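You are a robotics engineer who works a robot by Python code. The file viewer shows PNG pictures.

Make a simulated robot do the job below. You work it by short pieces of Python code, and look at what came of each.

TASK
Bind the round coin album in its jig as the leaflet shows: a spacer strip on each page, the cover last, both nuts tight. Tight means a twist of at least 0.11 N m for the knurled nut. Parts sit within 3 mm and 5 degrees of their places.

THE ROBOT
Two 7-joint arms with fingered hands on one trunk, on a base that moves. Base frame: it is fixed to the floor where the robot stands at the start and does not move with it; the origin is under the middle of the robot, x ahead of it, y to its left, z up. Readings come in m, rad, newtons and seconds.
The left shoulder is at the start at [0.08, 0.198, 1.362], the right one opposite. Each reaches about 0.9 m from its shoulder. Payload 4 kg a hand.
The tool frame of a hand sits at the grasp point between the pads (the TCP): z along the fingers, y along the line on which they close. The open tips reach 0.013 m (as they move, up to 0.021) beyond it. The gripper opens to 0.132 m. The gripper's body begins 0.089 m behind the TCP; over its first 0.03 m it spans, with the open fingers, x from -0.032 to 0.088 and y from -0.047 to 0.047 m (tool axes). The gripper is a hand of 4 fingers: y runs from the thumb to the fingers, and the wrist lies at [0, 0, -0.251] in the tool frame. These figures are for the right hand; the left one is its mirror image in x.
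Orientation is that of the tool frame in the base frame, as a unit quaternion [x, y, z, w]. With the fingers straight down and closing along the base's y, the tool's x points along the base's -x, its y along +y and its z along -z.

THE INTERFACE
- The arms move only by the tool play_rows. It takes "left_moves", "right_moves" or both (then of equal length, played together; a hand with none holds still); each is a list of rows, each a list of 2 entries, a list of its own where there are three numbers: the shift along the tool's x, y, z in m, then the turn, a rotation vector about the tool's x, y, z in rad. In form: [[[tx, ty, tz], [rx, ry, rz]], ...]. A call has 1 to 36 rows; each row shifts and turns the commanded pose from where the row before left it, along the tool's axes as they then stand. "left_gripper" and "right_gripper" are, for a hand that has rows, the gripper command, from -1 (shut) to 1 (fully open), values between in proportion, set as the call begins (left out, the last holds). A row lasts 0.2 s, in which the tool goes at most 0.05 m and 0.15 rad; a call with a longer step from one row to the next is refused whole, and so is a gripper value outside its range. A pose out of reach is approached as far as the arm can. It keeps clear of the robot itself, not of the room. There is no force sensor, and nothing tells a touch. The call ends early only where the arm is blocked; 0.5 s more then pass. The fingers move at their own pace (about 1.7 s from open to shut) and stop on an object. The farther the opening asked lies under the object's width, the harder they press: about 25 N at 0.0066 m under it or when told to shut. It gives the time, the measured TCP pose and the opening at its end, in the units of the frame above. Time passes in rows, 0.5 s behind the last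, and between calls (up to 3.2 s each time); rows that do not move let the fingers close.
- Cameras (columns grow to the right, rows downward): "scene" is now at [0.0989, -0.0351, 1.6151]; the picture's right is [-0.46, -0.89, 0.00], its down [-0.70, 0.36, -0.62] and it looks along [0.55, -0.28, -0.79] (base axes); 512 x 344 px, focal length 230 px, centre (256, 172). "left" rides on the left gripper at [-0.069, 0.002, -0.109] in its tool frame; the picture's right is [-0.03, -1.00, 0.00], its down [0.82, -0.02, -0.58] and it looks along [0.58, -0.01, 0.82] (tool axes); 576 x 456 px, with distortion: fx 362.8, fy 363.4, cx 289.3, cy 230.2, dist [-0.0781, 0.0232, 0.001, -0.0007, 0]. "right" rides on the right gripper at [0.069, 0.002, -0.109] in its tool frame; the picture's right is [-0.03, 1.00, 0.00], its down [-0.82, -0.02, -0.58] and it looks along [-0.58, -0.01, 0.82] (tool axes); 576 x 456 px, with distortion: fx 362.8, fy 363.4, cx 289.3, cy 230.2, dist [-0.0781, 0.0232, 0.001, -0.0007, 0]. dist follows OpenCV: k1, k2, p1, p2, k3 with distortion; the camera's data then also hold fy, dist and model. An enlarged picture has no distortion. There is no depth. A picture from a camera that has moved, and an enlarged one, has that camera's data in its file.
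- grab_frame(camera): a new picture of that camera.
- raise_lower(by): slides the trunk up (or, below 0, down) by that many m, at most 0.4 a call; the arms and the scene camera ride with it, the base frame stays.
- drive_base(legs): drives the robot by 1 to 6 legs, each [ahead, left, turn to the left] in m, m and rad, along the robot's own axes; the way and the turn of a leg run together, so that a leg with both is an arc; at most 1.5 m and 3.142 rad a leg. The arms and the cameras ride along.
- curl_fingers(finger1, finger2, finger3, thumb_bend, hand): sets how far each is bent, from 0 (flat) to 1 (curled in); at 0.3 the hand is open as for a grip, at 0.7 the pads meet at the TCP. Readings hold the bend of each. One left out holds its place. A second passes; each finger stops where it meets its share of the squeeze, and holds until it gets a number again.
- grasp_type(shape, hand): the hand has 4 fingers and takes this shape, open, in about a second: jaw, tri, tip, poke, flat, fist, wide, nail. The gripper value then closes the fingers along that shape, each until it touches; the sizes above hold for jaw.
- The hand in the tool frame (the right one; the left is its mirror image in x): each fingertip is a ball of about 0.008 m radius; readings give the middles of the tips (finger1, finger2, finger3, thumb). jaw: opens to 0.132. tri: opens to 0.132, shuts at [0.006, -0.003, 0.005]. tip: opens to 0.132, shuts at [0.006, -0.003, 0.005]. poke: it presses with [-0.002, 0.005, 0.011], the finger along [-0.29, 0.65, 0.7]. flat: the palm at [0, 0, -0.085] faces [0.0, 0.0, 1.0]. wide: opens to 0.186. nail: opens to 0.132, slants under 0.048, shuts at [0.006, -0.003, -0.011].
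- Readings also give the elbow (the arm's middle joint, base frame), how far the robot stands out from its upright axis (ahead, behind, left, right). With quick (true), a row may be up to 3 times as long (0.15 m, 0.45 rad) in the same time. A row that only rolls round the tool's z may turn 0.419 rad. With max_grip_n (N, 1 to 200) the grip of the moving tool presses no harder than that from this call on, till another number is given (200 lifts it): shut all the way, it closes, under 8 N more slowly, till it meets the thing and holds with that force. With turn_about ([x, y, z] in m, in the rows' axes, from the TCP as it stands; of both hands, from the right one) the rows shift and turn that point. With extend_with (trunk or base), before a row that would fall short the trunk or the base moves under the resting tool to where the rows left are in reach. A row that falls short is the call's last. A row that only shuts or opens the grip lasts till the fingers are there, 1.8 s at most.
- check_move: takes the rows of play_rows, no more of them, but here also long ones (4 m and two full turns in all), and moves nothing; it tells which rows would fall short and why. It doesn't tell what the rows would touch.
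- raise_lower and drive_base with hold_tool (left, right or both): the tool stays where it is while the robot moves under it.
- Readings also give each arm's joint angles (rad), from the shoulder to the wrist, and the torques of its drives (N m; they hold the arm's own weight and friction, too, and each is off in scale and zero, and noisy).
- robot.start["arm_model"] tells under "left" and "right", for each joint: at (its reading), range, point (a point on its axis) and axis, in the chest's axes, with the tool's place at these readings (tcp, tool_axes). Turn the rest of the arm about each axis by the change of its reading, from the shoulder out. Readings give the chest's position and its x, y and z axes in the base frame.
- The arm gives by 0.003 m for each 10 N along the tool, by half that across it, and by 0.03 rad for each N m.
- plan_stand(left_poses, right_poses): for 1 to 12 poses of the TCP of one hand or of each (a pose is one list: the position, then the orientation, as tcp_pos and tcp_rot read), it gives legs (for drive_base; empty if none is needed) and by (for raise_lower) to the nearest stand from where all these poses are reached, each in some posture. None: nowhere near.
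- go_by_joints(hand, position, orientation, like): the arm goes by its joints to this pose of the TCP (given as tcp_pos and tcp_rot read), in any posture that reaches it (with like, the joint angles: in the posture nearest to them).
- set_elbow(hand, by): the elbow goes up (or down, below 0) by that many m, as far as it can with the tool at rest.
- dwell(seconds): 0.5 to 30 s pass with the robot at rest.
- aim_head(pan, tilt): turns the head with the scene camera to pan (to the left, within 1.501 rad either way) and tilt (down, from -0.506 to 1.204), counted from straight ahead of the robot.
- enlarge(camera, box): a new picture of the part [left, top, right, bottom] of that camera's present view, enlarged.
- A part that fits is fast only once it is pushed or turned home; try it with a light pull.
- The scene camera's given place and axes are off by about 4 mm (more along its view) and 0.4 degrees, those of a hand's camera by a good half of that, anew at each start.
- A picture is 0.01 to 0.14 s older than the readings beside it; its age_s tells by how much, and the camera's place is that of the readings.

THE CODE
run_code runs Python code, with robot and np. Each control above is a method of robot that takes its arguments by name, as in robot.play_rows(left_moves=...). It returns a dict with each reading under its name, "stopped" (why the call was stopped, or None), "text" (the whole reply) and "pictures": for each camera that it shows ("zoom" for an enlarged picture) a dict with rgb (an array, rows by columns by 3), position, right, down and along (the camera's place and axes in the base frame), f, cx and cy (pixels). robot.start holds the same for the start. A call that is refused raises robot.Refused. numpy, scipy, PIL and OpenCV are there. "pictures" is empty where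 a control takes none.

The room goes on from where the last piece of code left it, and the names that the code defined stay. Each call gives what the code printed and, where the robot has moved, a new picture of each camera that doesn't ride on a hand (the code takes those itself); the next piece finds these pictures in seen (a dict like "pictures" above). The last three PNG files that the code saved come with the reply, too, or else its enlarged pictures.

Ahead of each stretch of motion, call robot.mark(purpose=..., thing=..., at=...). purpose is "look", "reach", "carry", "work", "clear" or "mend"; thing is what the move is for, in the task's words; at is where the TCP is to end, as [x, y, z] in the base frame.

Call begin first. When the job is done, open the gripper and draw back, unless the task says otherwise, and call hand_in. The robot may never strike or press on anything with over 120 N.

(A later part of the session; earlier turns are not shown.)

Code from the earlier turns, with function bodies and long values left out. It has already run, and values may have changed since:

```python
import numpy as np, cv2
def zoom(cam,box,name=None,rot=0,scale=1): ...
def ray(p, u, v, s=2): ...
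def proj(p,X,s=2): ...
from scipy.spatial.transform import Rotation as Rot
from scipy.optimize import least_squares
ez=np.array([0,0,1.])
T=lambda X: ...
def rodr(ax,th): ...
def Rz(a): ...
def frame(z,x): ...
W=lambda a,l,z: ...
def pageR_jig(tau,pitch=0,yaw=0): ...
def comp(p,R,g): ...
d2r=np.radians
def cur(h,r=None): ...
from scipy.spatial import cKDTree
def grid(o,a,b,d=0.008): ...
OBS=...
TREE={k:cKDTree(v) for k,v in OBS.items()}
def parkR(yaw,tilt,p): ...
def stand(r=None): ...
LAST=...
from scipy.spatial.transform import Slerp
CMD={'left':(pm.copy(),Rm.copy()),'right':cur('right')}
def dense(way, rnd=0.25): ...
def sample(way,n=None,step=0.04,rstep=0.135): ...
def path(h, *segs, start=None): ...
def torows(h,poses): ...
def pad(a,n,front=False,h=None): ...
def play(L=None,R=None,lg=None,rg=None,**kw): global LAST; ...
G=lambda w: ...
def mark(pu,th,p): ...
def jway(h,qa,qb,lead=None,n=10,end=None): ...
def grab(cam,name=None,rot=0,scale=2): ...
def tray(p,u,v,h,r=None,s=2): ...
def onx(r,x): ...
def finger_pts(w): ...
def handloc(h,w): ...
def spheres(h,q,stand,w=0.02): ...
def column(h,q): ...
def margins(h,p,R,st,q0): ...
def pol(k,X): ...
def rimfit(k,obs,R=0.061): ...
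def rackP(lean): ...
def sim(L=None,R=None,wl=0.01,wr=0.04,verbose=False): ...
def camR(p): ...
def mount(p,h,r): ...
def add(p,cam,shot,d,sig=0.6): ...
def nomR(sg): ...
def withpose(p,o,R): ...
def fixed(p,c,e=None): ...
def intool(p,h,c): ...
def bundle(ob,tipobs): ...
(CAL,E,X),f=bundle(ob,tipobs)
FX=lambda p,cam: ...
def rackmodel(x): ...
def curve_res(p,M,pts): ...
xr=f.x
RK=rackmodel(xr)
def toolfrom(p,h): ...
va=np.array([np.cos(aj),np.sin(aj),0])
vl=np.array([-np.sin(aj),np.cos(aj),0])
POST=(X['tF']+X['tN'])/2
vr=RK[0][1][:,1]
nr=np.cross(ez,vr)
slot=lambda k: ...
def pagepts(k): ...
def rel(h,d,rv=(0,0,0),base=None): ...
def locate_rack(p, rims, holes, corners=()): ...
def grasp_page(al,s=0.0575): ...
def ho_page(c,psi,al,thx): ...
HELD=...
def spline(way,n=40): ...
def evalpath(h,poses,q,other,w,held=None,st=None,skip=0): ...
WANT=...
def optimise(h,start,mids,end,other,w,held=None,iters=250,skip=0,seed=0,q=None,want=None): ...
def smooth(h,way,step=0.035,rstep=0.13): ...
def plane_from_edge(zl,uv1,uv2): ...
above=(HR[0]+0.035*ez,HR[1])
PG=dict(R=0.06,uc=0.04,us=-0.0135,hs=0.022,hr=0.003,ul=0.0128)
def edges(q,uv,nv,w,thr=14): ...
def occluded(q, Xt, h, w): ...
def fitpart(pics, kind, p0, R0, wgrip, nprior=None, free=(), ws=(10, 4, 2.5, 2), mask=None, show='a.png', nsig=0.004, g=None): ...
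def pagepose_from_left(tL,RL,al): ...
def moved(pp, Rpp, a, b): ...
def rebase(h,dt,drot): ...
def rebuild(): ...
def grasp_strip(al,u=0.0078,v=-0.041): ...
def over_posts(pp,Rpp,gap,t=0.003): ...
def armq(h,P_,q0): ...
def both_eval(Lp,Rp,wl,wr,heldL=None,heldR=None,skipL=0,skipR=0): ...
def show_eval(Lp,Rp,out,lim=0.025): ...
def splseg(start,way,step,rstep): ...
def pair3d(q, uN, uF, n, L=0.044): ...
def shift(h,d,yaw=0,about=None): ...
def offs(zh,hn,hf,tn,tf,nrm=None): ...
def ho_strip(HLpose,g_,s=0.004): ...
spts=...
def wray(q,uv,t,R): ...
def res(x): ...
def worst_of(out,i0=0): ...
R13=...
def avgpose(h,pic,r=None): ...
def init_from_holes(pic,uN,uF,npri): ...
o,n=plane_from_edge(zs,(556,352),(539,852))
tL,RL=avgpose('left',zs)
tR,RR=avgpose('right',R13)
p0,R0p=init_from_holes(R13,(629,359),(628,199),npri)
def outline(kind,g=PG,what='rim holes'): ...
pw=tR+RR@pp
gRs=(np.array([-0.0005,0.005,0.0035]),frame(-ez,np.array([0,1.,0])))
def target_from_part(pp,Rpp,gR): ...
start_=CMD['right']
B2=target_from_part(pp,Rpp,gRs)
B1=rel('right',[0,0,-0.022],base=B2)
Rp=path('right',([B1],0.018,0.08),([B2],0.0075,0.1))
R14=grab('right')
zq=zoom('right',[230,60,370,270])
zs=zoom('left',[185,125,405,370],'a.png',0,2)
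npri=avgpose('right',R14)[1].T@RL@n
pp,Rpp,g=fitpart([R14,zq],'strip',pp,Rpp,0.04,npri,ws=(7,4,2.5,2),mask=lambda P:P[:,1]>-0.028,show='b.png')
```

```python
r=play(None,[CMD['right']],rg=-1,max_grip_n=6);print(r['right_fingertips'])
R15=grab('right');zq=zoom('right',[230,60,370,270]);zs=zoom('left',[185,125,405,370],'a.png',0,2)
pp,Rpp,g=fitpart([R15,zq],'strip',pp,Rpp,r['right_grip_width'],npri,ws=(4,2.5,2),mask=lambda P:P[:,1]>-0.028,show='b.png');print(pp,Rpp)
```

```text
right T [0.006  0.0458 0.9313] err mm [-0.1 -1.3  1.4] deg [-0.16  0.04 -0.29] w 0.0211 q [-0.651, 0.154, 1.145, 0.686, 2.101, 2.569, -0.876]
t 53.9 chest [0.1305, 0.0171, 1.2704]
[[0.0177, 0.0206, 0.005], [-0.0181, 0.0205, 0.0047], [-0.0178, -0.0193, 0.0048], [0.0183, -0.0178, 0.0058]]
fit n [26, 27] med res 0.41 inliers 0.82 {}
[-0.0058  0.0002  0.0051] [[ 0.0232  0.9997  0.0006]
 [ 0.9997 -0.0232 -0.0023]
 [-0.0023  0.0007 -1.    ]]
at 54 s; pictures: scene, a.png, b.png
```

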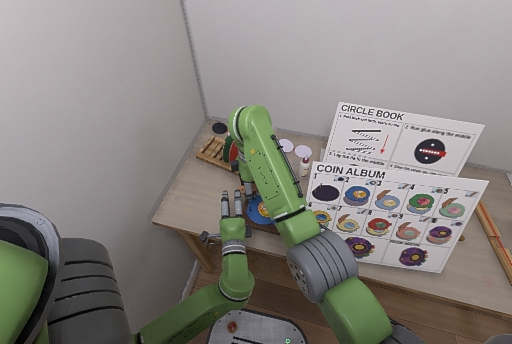

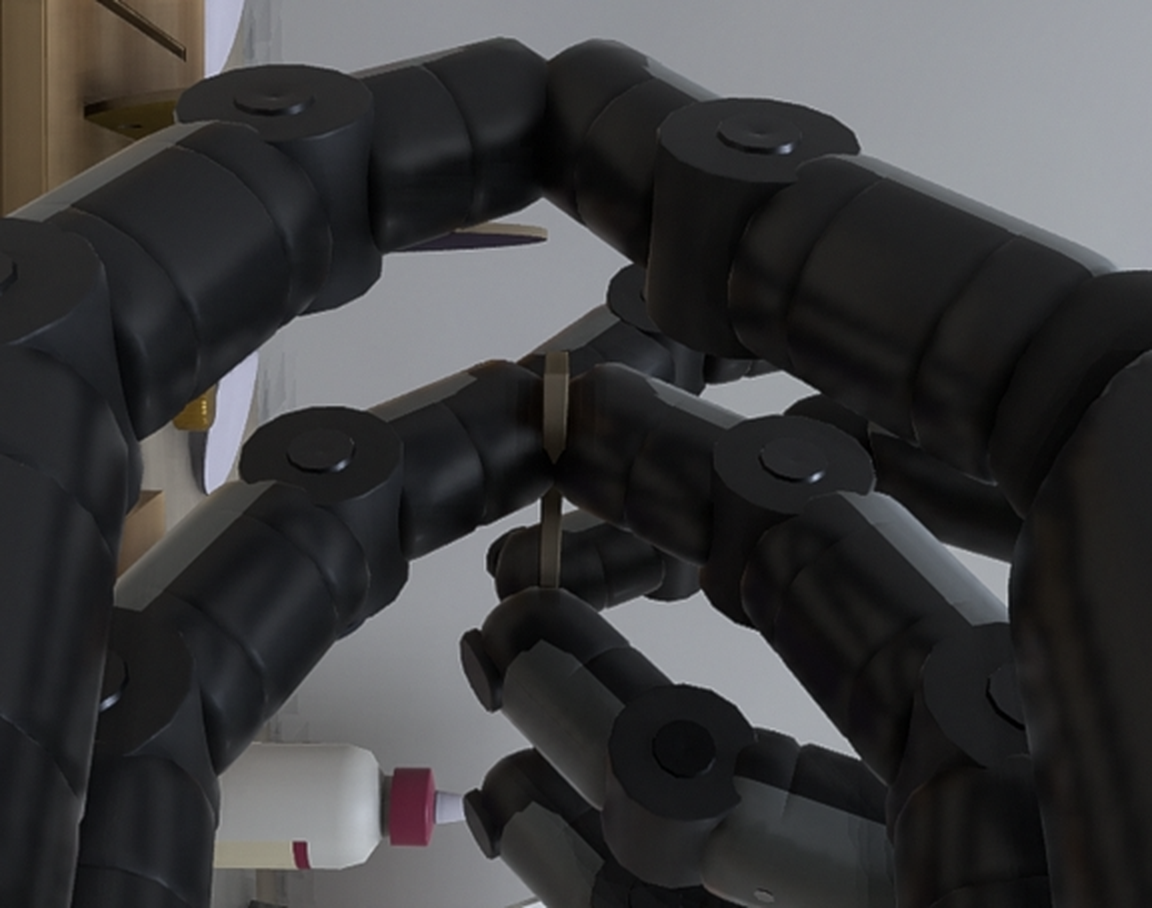

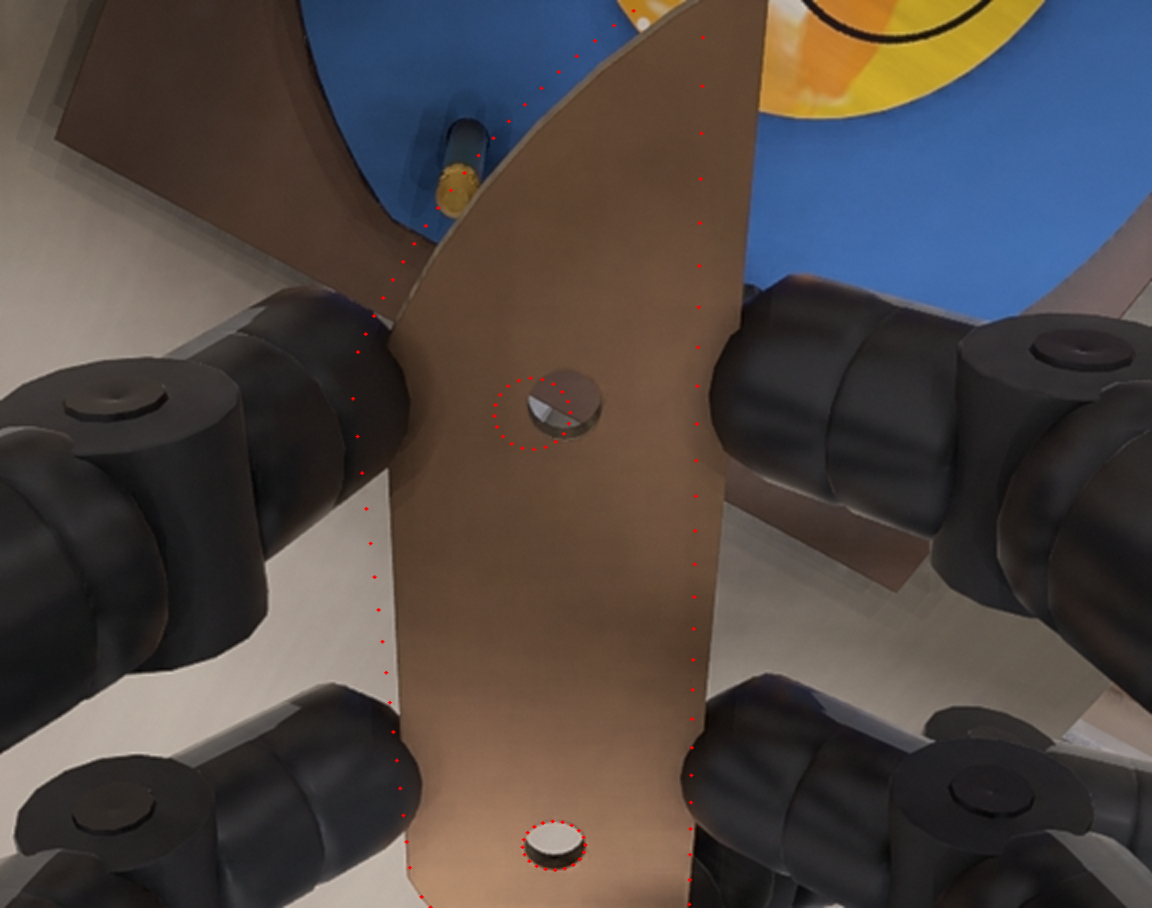

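```python
p0,R0p=init_from_holes(zq,(555,845),(564,404),npri)
pp,Rpp,g=fitpart([R15,zq],'strip',p0,R0p,r['right_grip_width'],npri,ws=(3,2.5,2),mask=lambda P:P[:,1]>-0.028,show=None);print(pp,Rpp)
BIAS=np.array([-0.0005,-0.0004,0])
def over_posts(pp,Rpp,gap,t=0.003):
    Rt=pageR_jig(0)@Rpp.T;return POST+BIAS+(gap+t)*ez-Rt@pp,Rt
J1=over_posts(pp,Rpp,0.0015,0.0023)
def heldR(pp,Rpp): return np.c_[pp+spts@Rpp.T,np.full(len(spts),0.002)]
def page_pre(k,al,back=0.02):
    g_=grasp_page(d2r(al),0.0575);P_=comp(RK[k][0],RK[k][1],g_);return rel('left',[0,0,-back],base=P_)
preG=page_pre(4,65,0.022)
qJ=armq('right',J1,[-0.62,0.0,1.25,0.55,2.3,2.25,-1.7]);print(qJ,T(J1[0]))
SJ=spheres('right',qJ,stand(),0.021)
L0_=rel('left',[0,0,-0.028]);L1_=(W(-0.09,0.16,0.945),Rz(d2r(14))@CMD['left'][1])
q1_=armq('left',L1_,LAST['left_joint angles'])
Gtop=rel('left',[0,0,-0.02],base=preG)
mid=(W(0.02,0.2,1.0),Slerp([0,1],Rot.from_matrix([L1_[1],preG[1]]))(0.6).as_matrix())
midsG=optimise('left',L1_,[mid,(Gtop[0]-0.01*vr,Gtop[1])],preG,SJ,0.01,None,q=q1_,iters=300)
print([T(m[0]) for m in midsG],T(preG[0]))
La=[CMD['left']]*2+path('left',([L0_],0.012,0.1))
Lp=La+splseg(L0_,[L1_]+midsG+[preG],0.03,0.125)
Jup=(J1[0]+0.025*ez,J1[1])
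Rb=splseg(CMD['right'],[((CMD['right'][0]+Jup[0])/2+0.008*ez,Slerp([0,1],Rot.from_matrix([CMD['right'][1],J1[1]]))(0.6).as_matrix()),Jup],0.018,0.13)+path(None,([J1],0.007,0.1),start=Jup)
Rp=[CMD['right']]*7+Rb
n=max(len(Lp),len(Rp));Lp=pad(Lp,n);Rp=pad(Rp,n)
show_eval(Lp,Rp,both_eval(Lp,Rp,0.010,0.021,None,heldR(pp,Rpp)))
```

```text
fit n [77, 74] med res 0.89 inliers 0.79 {}
[-0.0046  0.0015  0.0037] [[-0.0349  0.9994  0.0037]
 [ 0.9994  0.0349 -0.0014]
 [-0.0015  0.0036 -1.    ]]
[-0.6493  0.0921  1.1635  0.5172  2.3577  2.2108 -1.6933] [0.0043 0.0422 0.8605]
299 cost 0.0077 rows 12.8 {'pages': 0.013, 'arms': 0.03, 'col': 0.018}
[array([-0.0082,  0.2233,  1.0143]), array([0.1588, 0.1901, 0.9605])] [0.1668 0.1903 0.9394]
0 [-0.034  0.095  0.925] {'arms': 0.002} | [0.0057 0.047  0.9299] {}
1 [-0.034  0.095  0.925] {'arms': 0.002} | [0.0057 0.047  0.9299] {}
2 [-0.0428  0.0918  0.925 ] {'arms': 0.003} | [0.0057 0.047  0.9299] {}
3 [-0.0515  0.0886  0.925 ] {'arms': 0.01} | [0.0057 0.047  0.9299] {}
4 [-0.0603  0.0854  0.925 ] {'arms': 0.014} | [0.0057 0.047  0.9299] {}
5 [-0.0718  0.112   0.9314] {'arms': 0.02} | [0.0057 0.047  0.9299] {}
6 [-0.0827  0.1386  0.9384] {} | [0.0057 0.047  0.9299] {}
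7 [-0.0915  0.1656  0.947 ] {} | [0.0055 0.0467 0.9289] {}
8 [-0.0951  0.1916  0.9588] {} | [0.0054 0.0463 0.9276] {}
9 [-0.0911  0.2091  0.9707] {} | [0.0053 0.0458 0.9256] {}
10 [-0.082   0.2193  0.9813] {} | [0.0052 0.0454 0.9225] {}
11 [-0.0696  0.2246  0.9905] {} | [0.005  0.0448 0.918 ] {}
12 [-0.0545  0.2269  0.9987] {} | [0.0049 0.0443 0.9117] {}
13 [-0.037   0.2267  1.0059] {} | [0.0047 0.0436 0.9039] {}
14 [-0.017   0.2246  1.0121] {} | [0.0045 0.0429 0.895 ] {}
15 [0.0057 0.2209 1.0172] {'col': 0.022} | [0.0043 0.0422 0.8855] {'jig': 0.024}
16 [0.0312 0.2158 1.0206] {'arms': 0.024, 'col': 0.018} | [0.0043 0.0422 0.8793] {'jig': 0.019, 'hjig': 0.021}
17 [0.0588 0.2097 1.0211] {'col': 0.021} | [0.0043 0.0422 0.873 ] {'jig': 0.015, 'hjig': 0.014}
18 [0.0872 0.2031 1.0173] {} | [0.0043 0.0422 0.8668] {'jig': 0.011, 'hjig': 0.008}
19 [0.1145 0.197  1.0075] {} | [0.0043 0.0422 0.8605] {'jig': 0.009, 'hjig': 0.002}
20 [0.1381 0.1924 0.9905] {} | [0.0043 0.0422 0.8605] {'jig': 0.009, 'hjig': 0.002}
21 [0.1557 0.1902 0.9669] {} | [0.0043 0.0422 0.8605] {'jig': 0.009, 'hjig': 0.002}
22 [0.1668 0.1903 0.9394] {'pages': 0.013} | [0.0043 0.0422 0.8605] {'jig': 0.009, 'hjig': 0.002}
[ 0.1847  0.1317  0.9272  1.0061  0.9535 -2.0845 -1.2085] [-0.6493  0.0989  1.1246  0.5671  2.3395  2.2398 -1.7116]
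every row is in reach
at 54 s; pictures: scene
```

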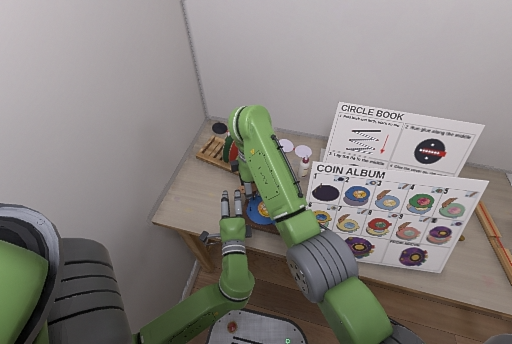

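```python
preG=page_pre(4,65,0.028)
Lp=La+splseg(L0_,[L1_,midsG[0],(midsG[1][0]+0.006*ez-0.003*va+0.002*vl,midsG[1][1]),preG],0.03,0.125)
n=max(len(Lp),len(Rp));Lp=pad(Lp,n);Rp=pad(Rp,n)
worst_of(both_eval(Lp,Rp,0.010,0.021,None,heldR(pp,Rpp)),5)
mark('carry','spacer strip',J1[0])
r=play(Lp,Rp,lg=G(0.010));print(r['right_fingertips'])
R16=grab('right','b.png');zh=zoom('right',[235,135,355,260],'c.png',0,2);zl=zoom('left',[190,0,430,280],'a.png',0,2)
```

```text
{'Lpages': 0.018, 'Larms': 0.02, 'Lcol': 0.018, 'Rjig': 0.009, 'Rhjig': 0.002}
left T [0.1652 0.1893 0.9454] err mm [ 0.1 -2.   0.5] deg [-0.03  0.33  0.04] w 0.0105 q [0.178, 0.122, 0.979, 0.981, 0.967, -2.11, -1.187]
right T [0.0036 0.0411 0.8622] err mm [-1.  -0.8  1.7] deg [-0.16  0.01 -0.13] w 0.0212 q [-0.649, 0.086, 1.145, 0.578, 2.321, 2.264, -1.723]
t 59.7 chest [0.1321, 0.0167, 1.2681]
[[0.0177, 0.0206, 0.005], [-0.0181, 0.0205, 0.0047], [-0.0178, -0.0193, 0.0048], [0.0183, -0.0178, 0.0058]]
at 60 s; pictures: scene, b.png, c.png, a.png
```

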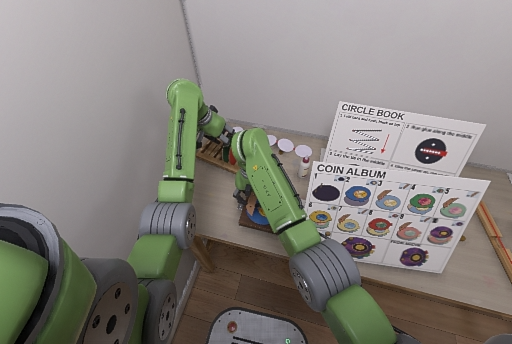

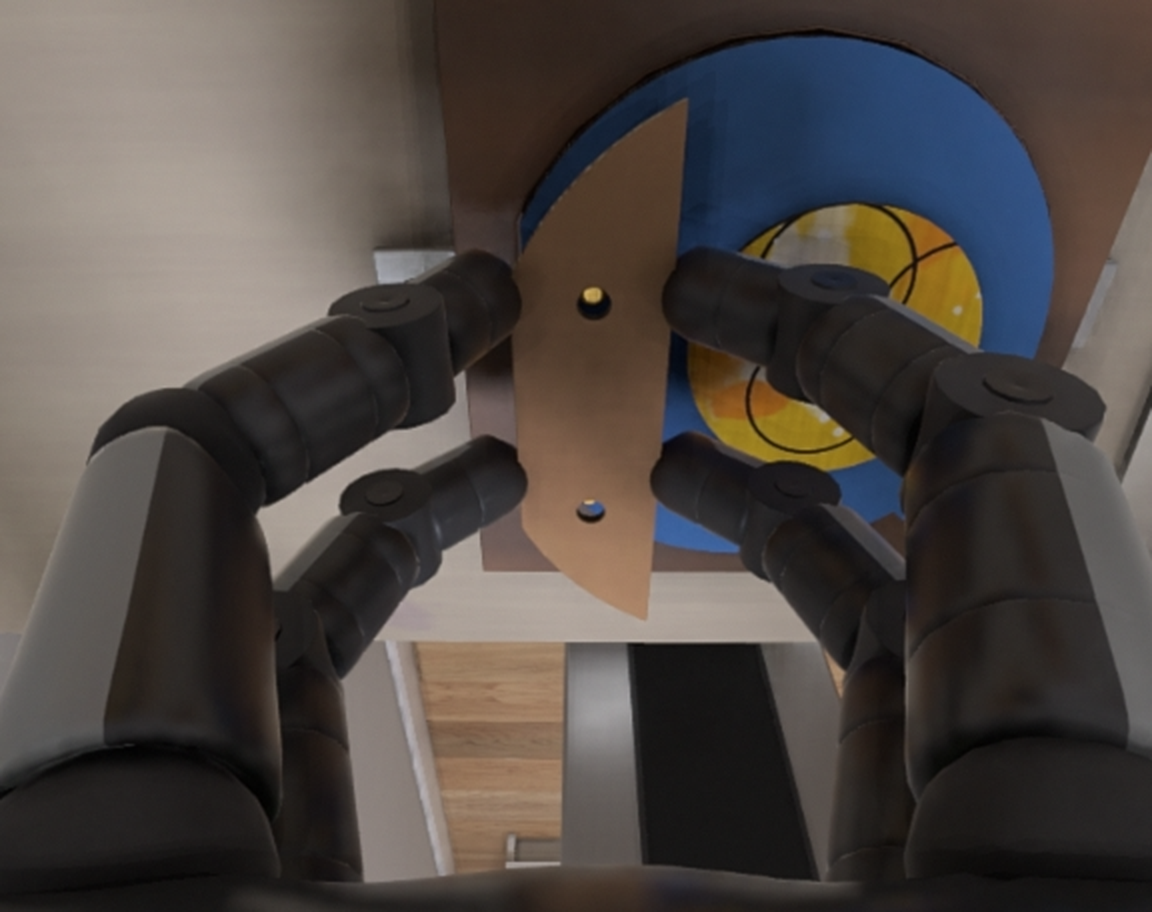

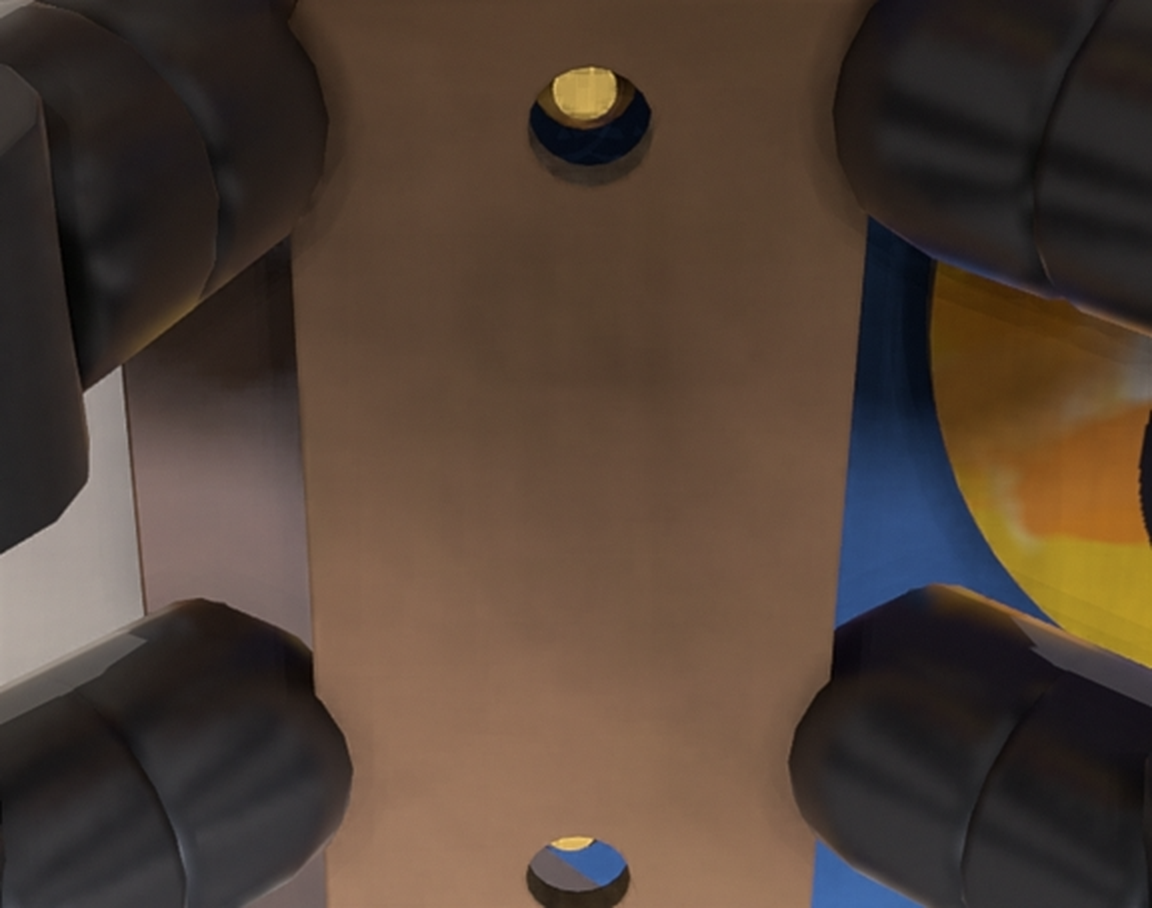

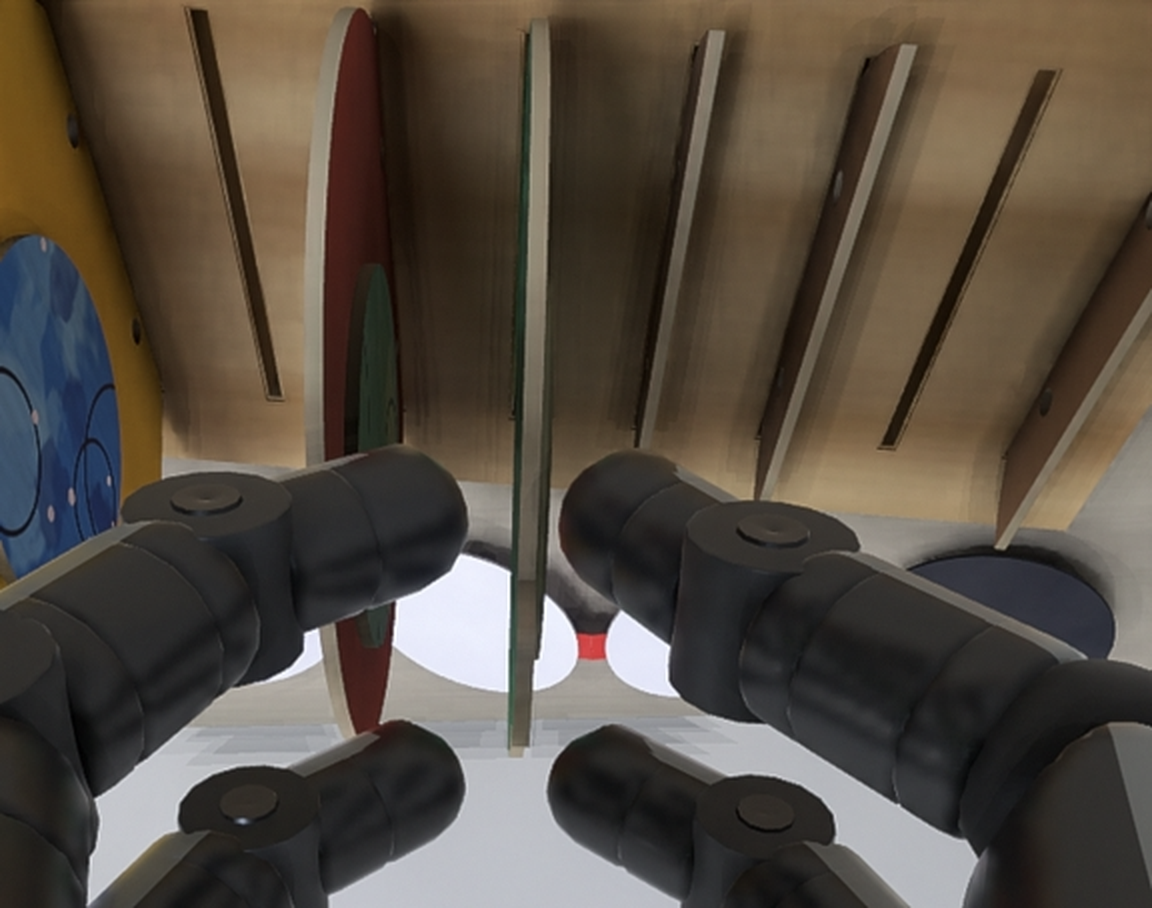

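```python
pp,Rpp,g=fitpart([R16,zh],'strip',pp,Rpp,r['right_grip_width'],None,ws=(4,2.5,2),show=None);print(pp,Rpp[:,2])
d,yaw,hc=offs(zh,(578,874),(591,125),(571,832),(584,91))
gap=-d[2]-0.0023;print('gap',gap)
if np.abs(d[:2]).max()<0.002 and abs(yaw)<0.03:
    J2=shift('right',[d[0],d[1],-max(0.002,gap)],yaw,hc);J3=(J2[0]-0.003*ez,J2[1])
    top=0.003            # stack height over the jig
    drop=(0.028-top)+gap-0.0105-max(0.002,gap)-0.003
    J4=(J3[0]-drop*ez,J3[1]);print('total',drop+0.003+max(0.002,gap))
    mark('carry','spacer strip',J4[0])
    r=play(None,[J2,J2,J3]+path(None,([J4],0.004,0.1),start=J3))
    R17=grab('right');pp2,Rpp2,g=fitpart([R17],'strip',pp,Rpp,r['right_grip_width'],None,ws=(4,2.5,2),show='b.png');print(pp2,Rpp2[:,2])
    zoom('scene',[232,190,292,235],'a.png',0,2)
```

```text
fit n [105, 38] med res 0.92 inliers 0.75 {}
[-0.0037  0.0012  0.0022] [-0.0034 -0.0282 -0.9996]
holes [-0.0264  0.0008  0.0034] [0.0175 0.0021 0.0036] 
offset mm [ 0.3116  0.2451 -3.488 ] [ 0.2854  0.1684 -3.488 ] yaw deg -0.11
gap 0.0011880147332880698
total 0.01568801473328807
right T [0.0038 0.0418 0.8463] err mm [-0.9 -0.4  1.5] deg [-0.16  0.01 -0.14] w 0.0212 q [-0.648, 0.093, 1.096, 0.59, 2.351, 2.215, -1.693]
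t 61.3 chest [0.1322, 0.0168, 1.2681]
fit n [102] med res 0.62 inliers 0.82 {}
[-0.0039  0.0013  0.0026] [ 0.0085 -0.0085 -0.9999]
at 61 s; pictures: scene, b.png, a.png
```

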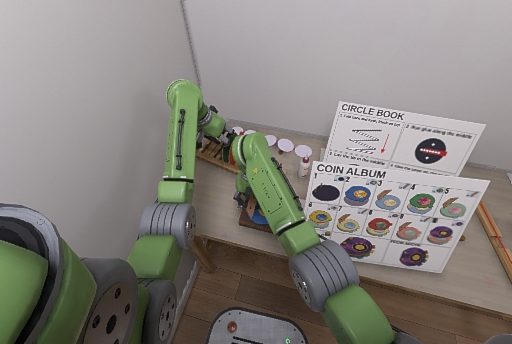

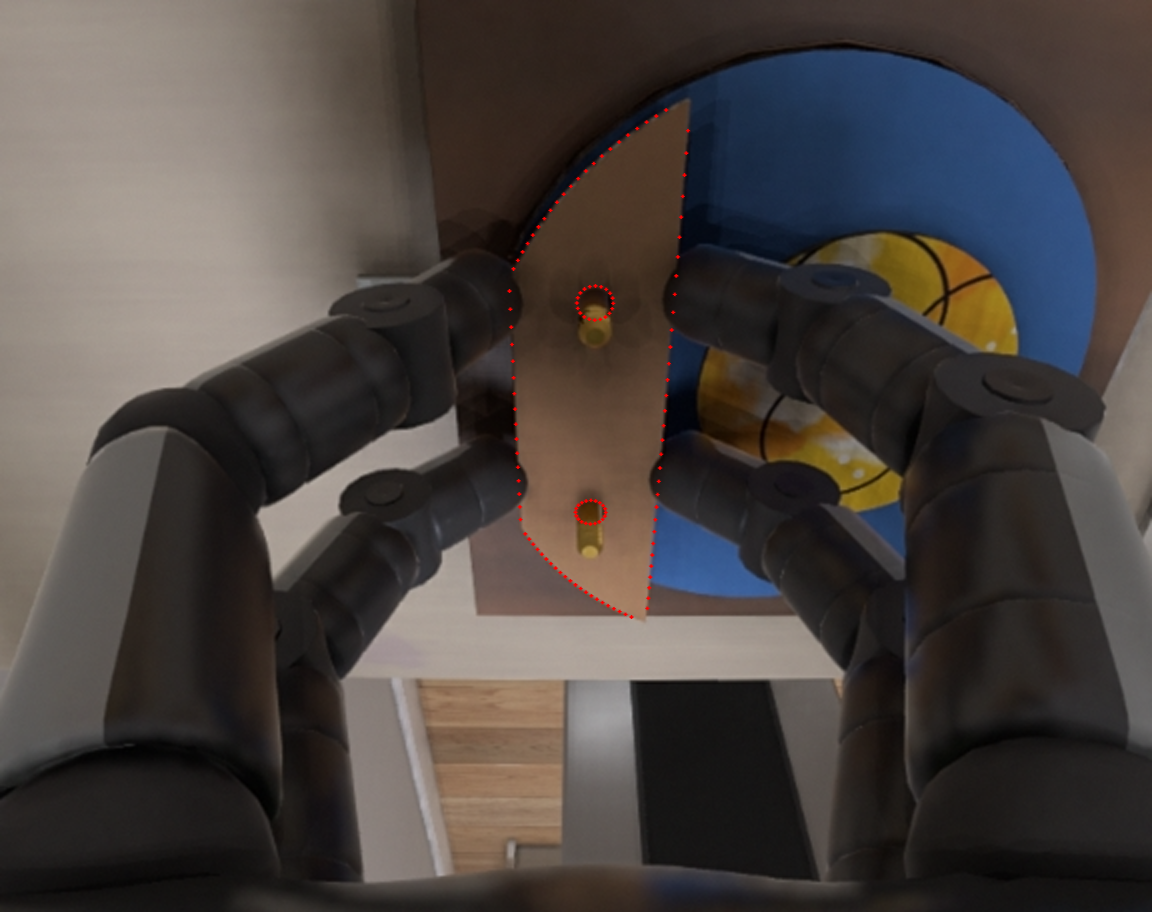

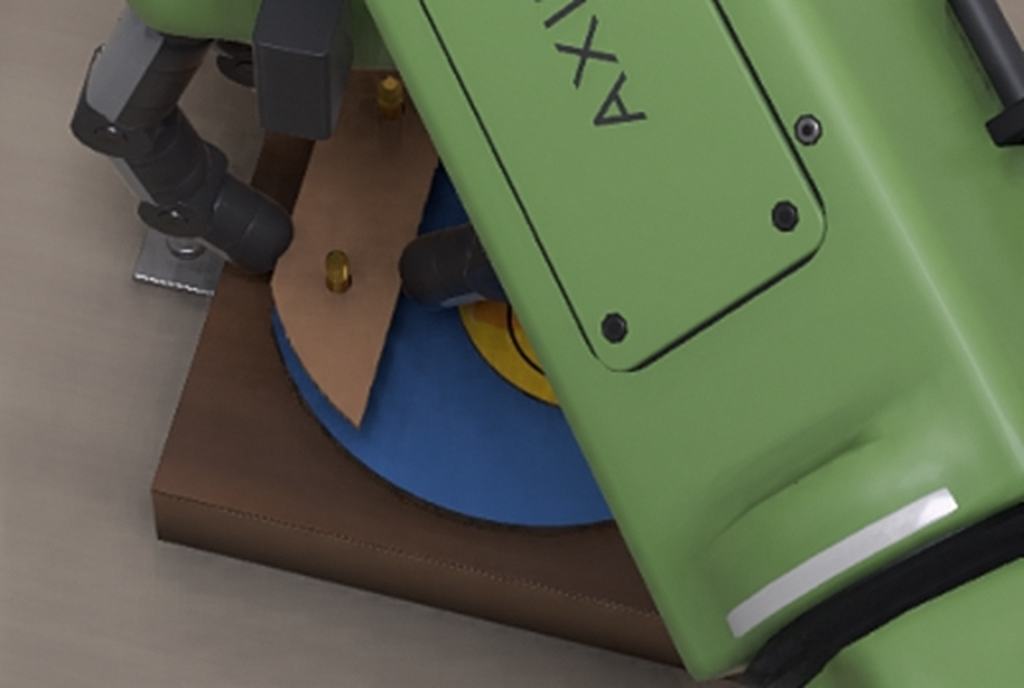

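```python
def locate2(p,holes=(),corners=(),slots=(),rims=None):
    t0,R0=avgpose('left',p);q=intool(p,'left',CAL['left']);tt=np.linspace(-0.8,3.95,800);rims=rims or {};ks=list(rims)
    def frames(x): return {k:(RK[k][0]-0.003*ez+rodr(vr,x[6+i])@(0.003*ez),rodr(vr,x[6+i])@RK[k][1]) for i,k in enumerate(ks)}
    def res(x):
        t=t0+x[:3];R=Rot.from_rotvec(x[3:6]).as_matrix()@R0;e=[];F=frames(x)
        for k,pts in rims.items():
            c,Rp=F[k];M=c+xr[6]*Rp[:,0]+xr[5]*(np.outer(np.cos(tt),Rp[:,1])+np.outer(np.sin(tt),Rp[:,0]));e+=curve_res(q,(M-t)@R,pts)
        for k,s,f_,uv in holes:c,Rp=RK[k];e+=list((proj(q,(c+Rp@[0,s*0.022,f_*0.0013]-t)@R)[0]-uv)/2)
        for k,s,uv in corners:c,Rp=RK[k];e+=list((proj(q,(c+Rp@[xr[8],s*xr[9],0]-t)@R)[0]-uv)/2*[0.3,1])
        for k,s,uv in slots:e+=list((proj(q,(RK[k][0]-0.003*ez+(s*0.0415-0.001)*vr-t)@R)[0]-uv)/2*0.7)
        return np.r_[e,x[:3]/0.0012,x[3:6]/0.002,x[6:]/0.1]
    f=least_squares(res,np.zeros(6+len(ks)),x_scale=0.001,loss='soft_l1');print('corr',np.round(f.x[:6]*1e3,1),'lean change',dict(zip(ks,np.round(np.degrees(f.x[6:]),1))),'rms',round(np.sqrt(np.mean(f.fun**2)),2))
    return t0+f.x[:3],Rot.from_rotvec(f.x[3:6]).as_matrix()@R0,frames(f.x)
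t,R,F=locate2(zl,holes=[(6,-1,-1,(837,185)),(6,1,-1,(779,383)),(8,1,-1,(1045,402)),(1,-1,1,(73,131)),(1,1,1,(138,331))],corners=[(5,-1,(716,31)),(6,-1,(908,45)),(8,1,(1001,547))],slots=[(2,-1,(196,9)),(2,1,(275,400)),(7,-1,(1048,71)),(7,1,(888,448))],
  rims={4:[(540,30),(540,150),(537,350),(531,520),(523,740)],3:[(335,50),(320,170),(314,350),(316,450),(333,670)]})
cb=R.T@(F[4][0]+xr[6]*F[4][1][:,0]-t);nb=R.T@F[4][1][:,2];print('centre',cb,'normal',nb,'y at rim',cb[1]+nb[2]*(0.057)/nb[1]*1)
o,d=ray(q:=intool(zl,'left',CAL['left']),521,756);print('tangent',np.linalg.norm(np.cross((cb-o)*[1,0,1],d*[1,0,1])))
for uv in[(531,520),(523,740)]:o,d=ray(q,*uv);print(o+d*(0.029-o[2])/d[2])
```

```text
corr [-0.5 -0.1  1.9  1.3  0.  -0.7] lean change {4: np.float64(-0.1), 3: np.float64(-0.4)} rms 0.71
centre [-0.0022 -0.0028  0.0881] normal [-0.0008 -1.      0.0007] y at rim -0.0027940437259358765
tangent 0.06038220232223532
[-0.0082 -0.0027  0.029 ]
[ 0.027  -0.0028  0.029 ]
at 61 s; pictures: none, as the robot has not moved
```

```python
WAITp=parkR(0,d2r(15),W(-0.025,0.0,1.0))
K0=shift('right',[0,0,-0.001]);K1=(K0[0]+0.035*ez,K0[1])
Rp=[K0,K0,K0]+path(None,([K1],0.02,0.1),start=K0)+splseg(K1,[WAITp],0.03,0.1)
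A1=rel('left',[-0.002,-0.0028,0.010]);A2=rel('left',[0,0,0.020],base=A1)
Lp=pad(path('left',([A1],0.005,0.1),([A2],0.005,0.1)),len(Rp),True,'left')
mark('clear','spacer strip',WAITp[0])
r=play(Lp,Rp,lg=G(0.0065),rg=G(0.040))
zl=zoom('left',[190,0,430,280],'a.png',0,2);zoom('right',[170,10,400,205],'b.png',0,2);zoom('scene',[232,190,292,235],'c.png',0,2)
```

```text
left T [0.1733 0.1894 0.9147] err mm [-1.9  0.4 -2. ] deg [ 0.1   0.29 -0.05] w 0.0062 q [0.175, 0.14, 0.934, 0.937, 0.902, -2.002, -1.26]
right T [-0.0257 -0.0008  1.001 ] err mm [-0.9 -0.5  1. ] deg [-0.27  0.02 -0.07] w 0.041 q [-0.723, -0.293, 1.634, 0.846, 1.848, 2.634, -1.991]
t 63.9 chest [0.1312, 0.0168, 1.2614]
at 64 s; pictures: scene, a.png, b.png, c.png
```

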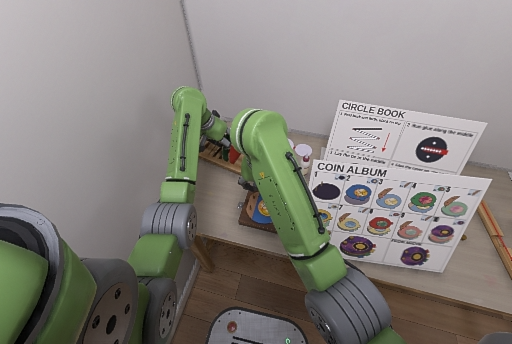

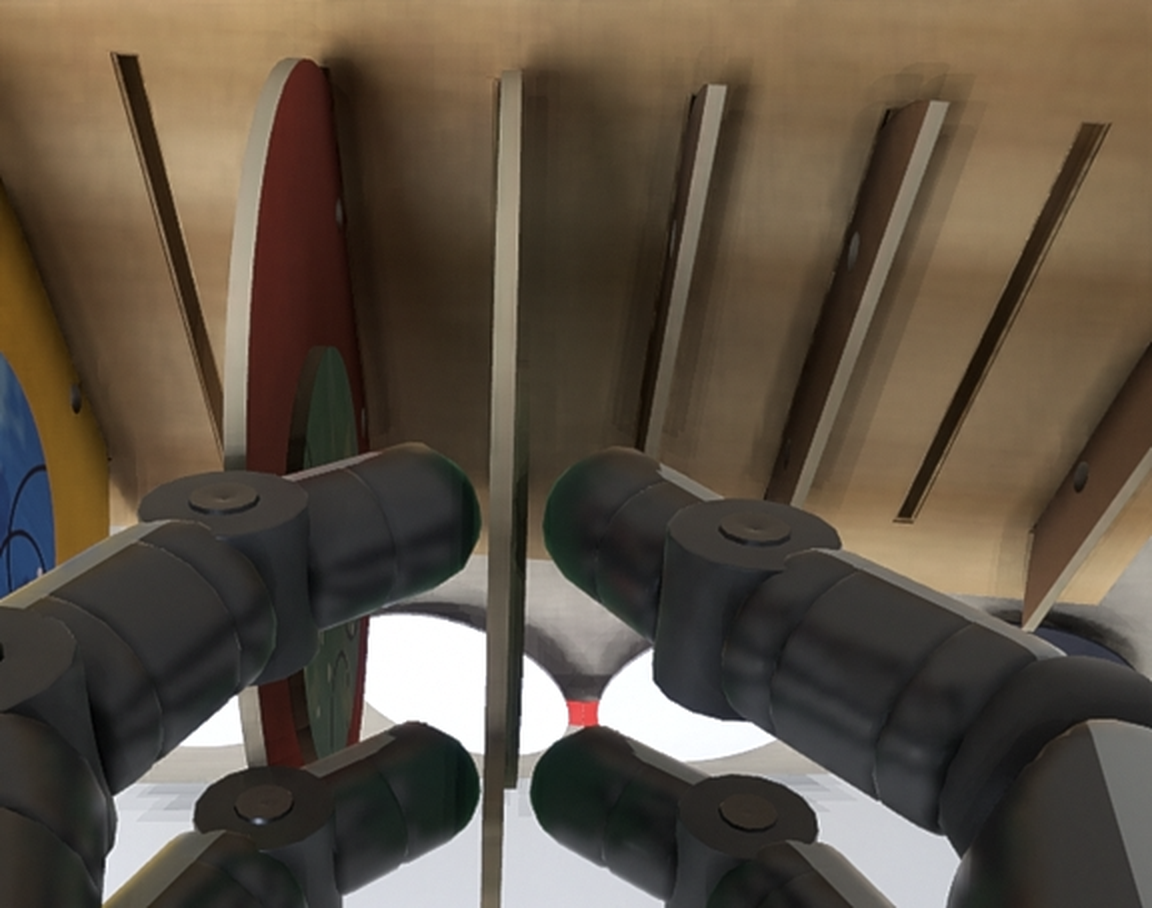

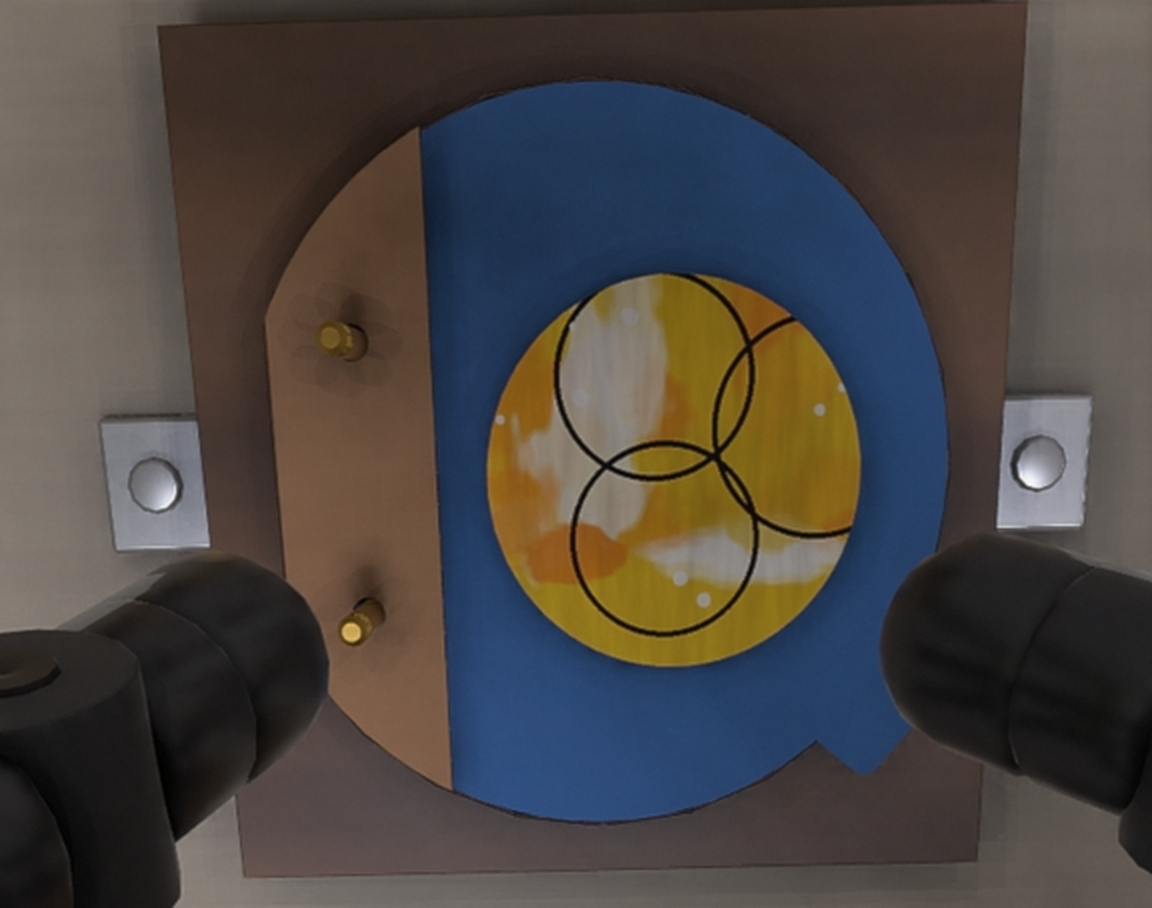

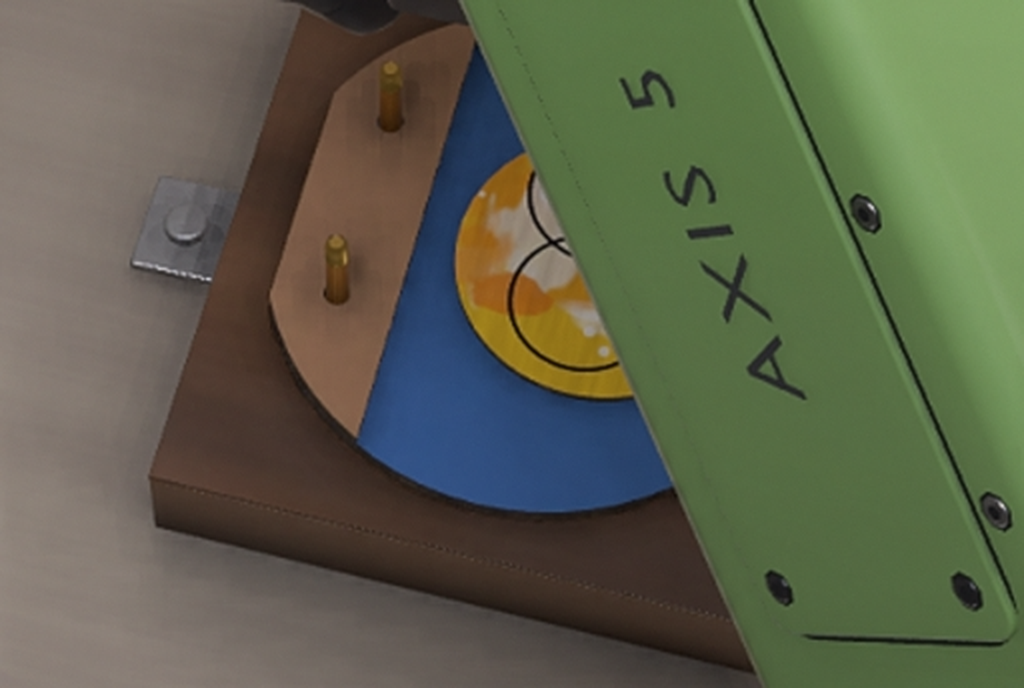

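```python
mark('reach','green page',CMD['left'][0])
r=play([CMD['left']],lg=-1);print(r['left_fingertips'])
up=RK[4][1][:,0];A4=(CMD['left'][0]+0.028*up,CMD['left'][1])
mark('carry','green page',A4[0])
r=play(path('left',([A4],0.008,0.1)))
zl=zoom('left',[190,0,430,290],'a.png',0,2)
INRACK=[0,1,3];rebuild()
HL,HR=ho_page(W(0.02,0.11,0.93),d2r(20),d2r(65),d2r(52))
SRp=spheres('right',LAST['right_joint angles'],stand(),0.04)
sl=Slerp([0,1],Rot.from_matrix([A4[1],HL[1]]))
m1=(W(0.15,0.2,1.01),sl(0.12).as_matrix());m2=(W(0.02,0.19,1.03),sl(0.55).as_matrix())
midsGc=optimise('left',CMD['left'],[m1,m2],HL,SRp,0.002,HELD['page'],skip=1,iters=500)
print([T(m[0]) for m in midsGc])
```

```text
left T [0.1733 0.1891 0.9142] err mm [-2.   0.1 -2.5] deg [ 0.1   0.29 -0.05] w 0.0 q [0.175, 0.14, 0.934, 0.937, 0.902, -2.002, -1.26]
t 64.8 chest [0.1314, 0.0166, 1.2613]
[[-0.0178, 0.0076, 0.0052], [0.0178, 0.0067, 0.0054], [0.0183, -0.0051, 0.004], [-0.018, -0.0051, 0.0058]]
left T [0.175  0.1925 0.9441] err mm [-0.3  1.  -0.5] deg [0.05 0.19 0.07] w 0.0 q [0.18, 0.148, 1.0, 0.901, 0.935, -2.059, -1.223]
t 66.0 chest [0.1321, 0.0171, 1.2667]
457 cost 0.0097 rows 12.8 {'htable': 0.049, 'hpages': 0.028, 'arms': 0.03, 'col': 0.016, 'pages': 0.044}
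[array([0.1657, 0.1885, 0.9953]), array([0.0246, 0.2049, 1.0167])]
at 66 s; pictures: scene, a.png
```

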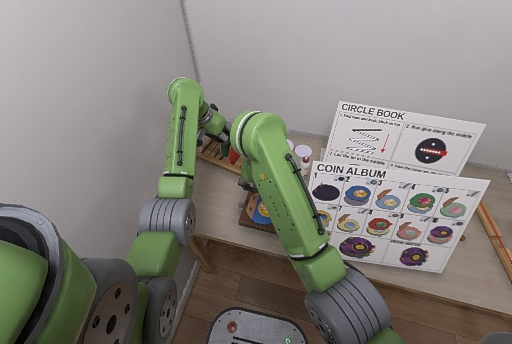

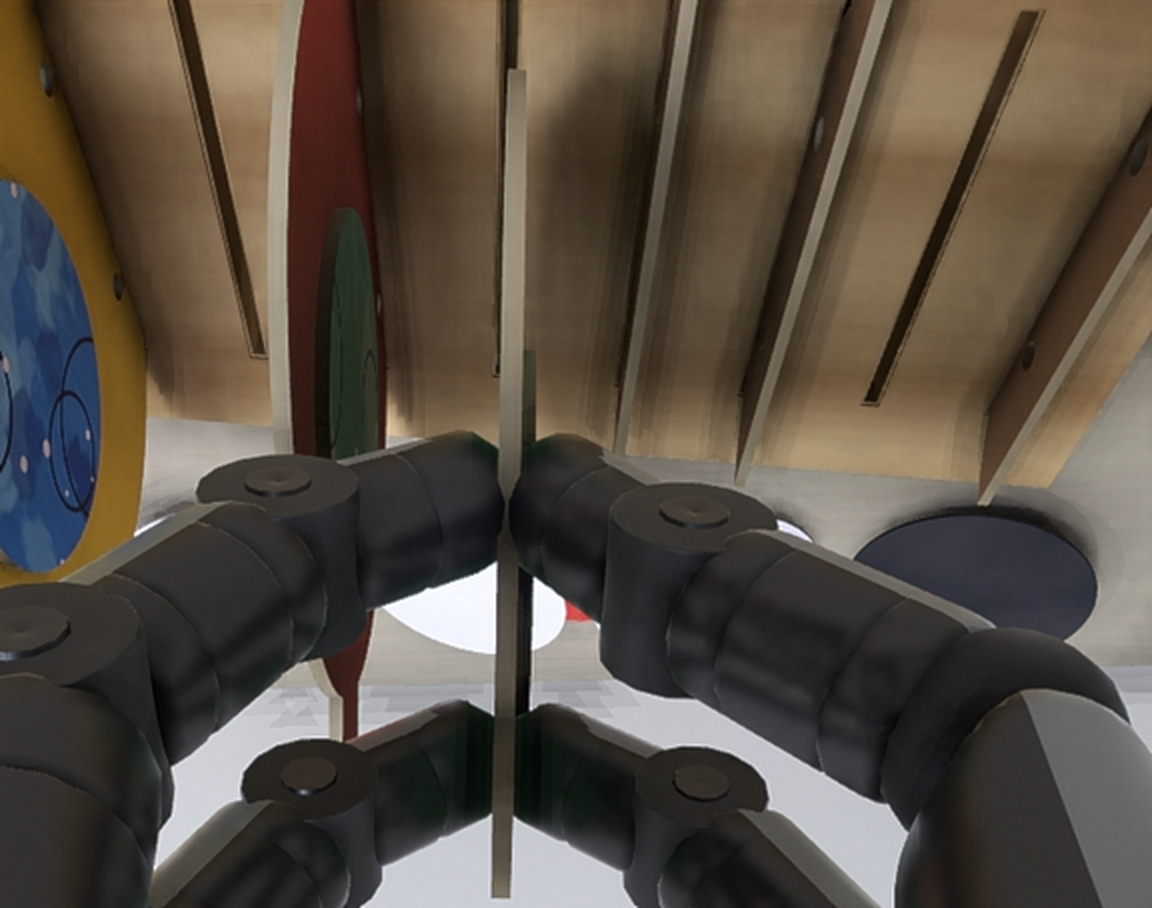

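```python
STRIPS=[5,6,8]
_rb2=rebuild
def rebuild():
    _rb2()
    P=[grid(RK[0][0]-0.003*ez-0.066*vr-0.022*nr,0.128*vr,0.268*nr)]+[grid(RK[k][0]-0.053*vr+0.013*ez,0.106*vr,-0.008*ez,0.004) for k in STRIPS]
    OBS['rack']=np.vstack(P);TREE['rack']=cKDTree(OBS['rack'])
rebuild();WANT['hrack']=0.015;WANT['rack']=0.005
def carry_page(name,mids,HL,HR):
    global zl,RA,LA,above
    Lp=smooth('left',mids+[HL],0.032,0.125)
    if worst_of(both_eval(Lp,[CMD['right']]*len(Lp),0.002,0.04,HELD['page'],None))<0.009:return False
    mark('carry',name,HL[0]);r=play(Lp)
    if r['stopped']:return False
    above=(HR[0]+0.035*ez,HR[1])
    Rp=smooth('right',[((CMD['right'][0]+above[0])/2+0.012*ez+0.01*va,Slerp([0,1],Rot.from_matrix([CMD['right'][1],HR[1]]))(0.5).as_matrix()),above],0.018,0.1)
    mark('reach',name,HR[0]);r=play(None,Rp,rg=1)
    zl=zoom('left',[190,0,430,290],'a.png',0,2);RA=grab('right','b.png');return True
carry_page('green page',midsGc,HL,HR)
```

```text
{'Lpages': 0.033, 'Lhpages': 0.029, 'Lhrack': 0.017, 'Larms': 0.029, 'Lcol': 0.016, 'Rq6': 0.036}
left T [-0.033   0.0882  0.9308] err mm [ 0.3 -2.4  0.8] deg [-0.17  0.17 -0.03] w 0.0 q [-0.808, -0.681, 0.305, 1.946, -1.203, -1.307, -1.204]
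t 69.3 chest [0.1304, 0.0175, 1.2664]
right T [0.0203 0.1118 0.967 ] err mm [ 0.9  1.6 -0. ] deg [ 0.02  0.23 -0.17] w 0.1319 q [-0.724, 0.517, 0.967, 0.461, 2.131, 2.534, -1.93]
t 71.2 chest [0.1318, 0.0185, 1.2662]
at 71 s; pictures: scene, a.png, b.png
```

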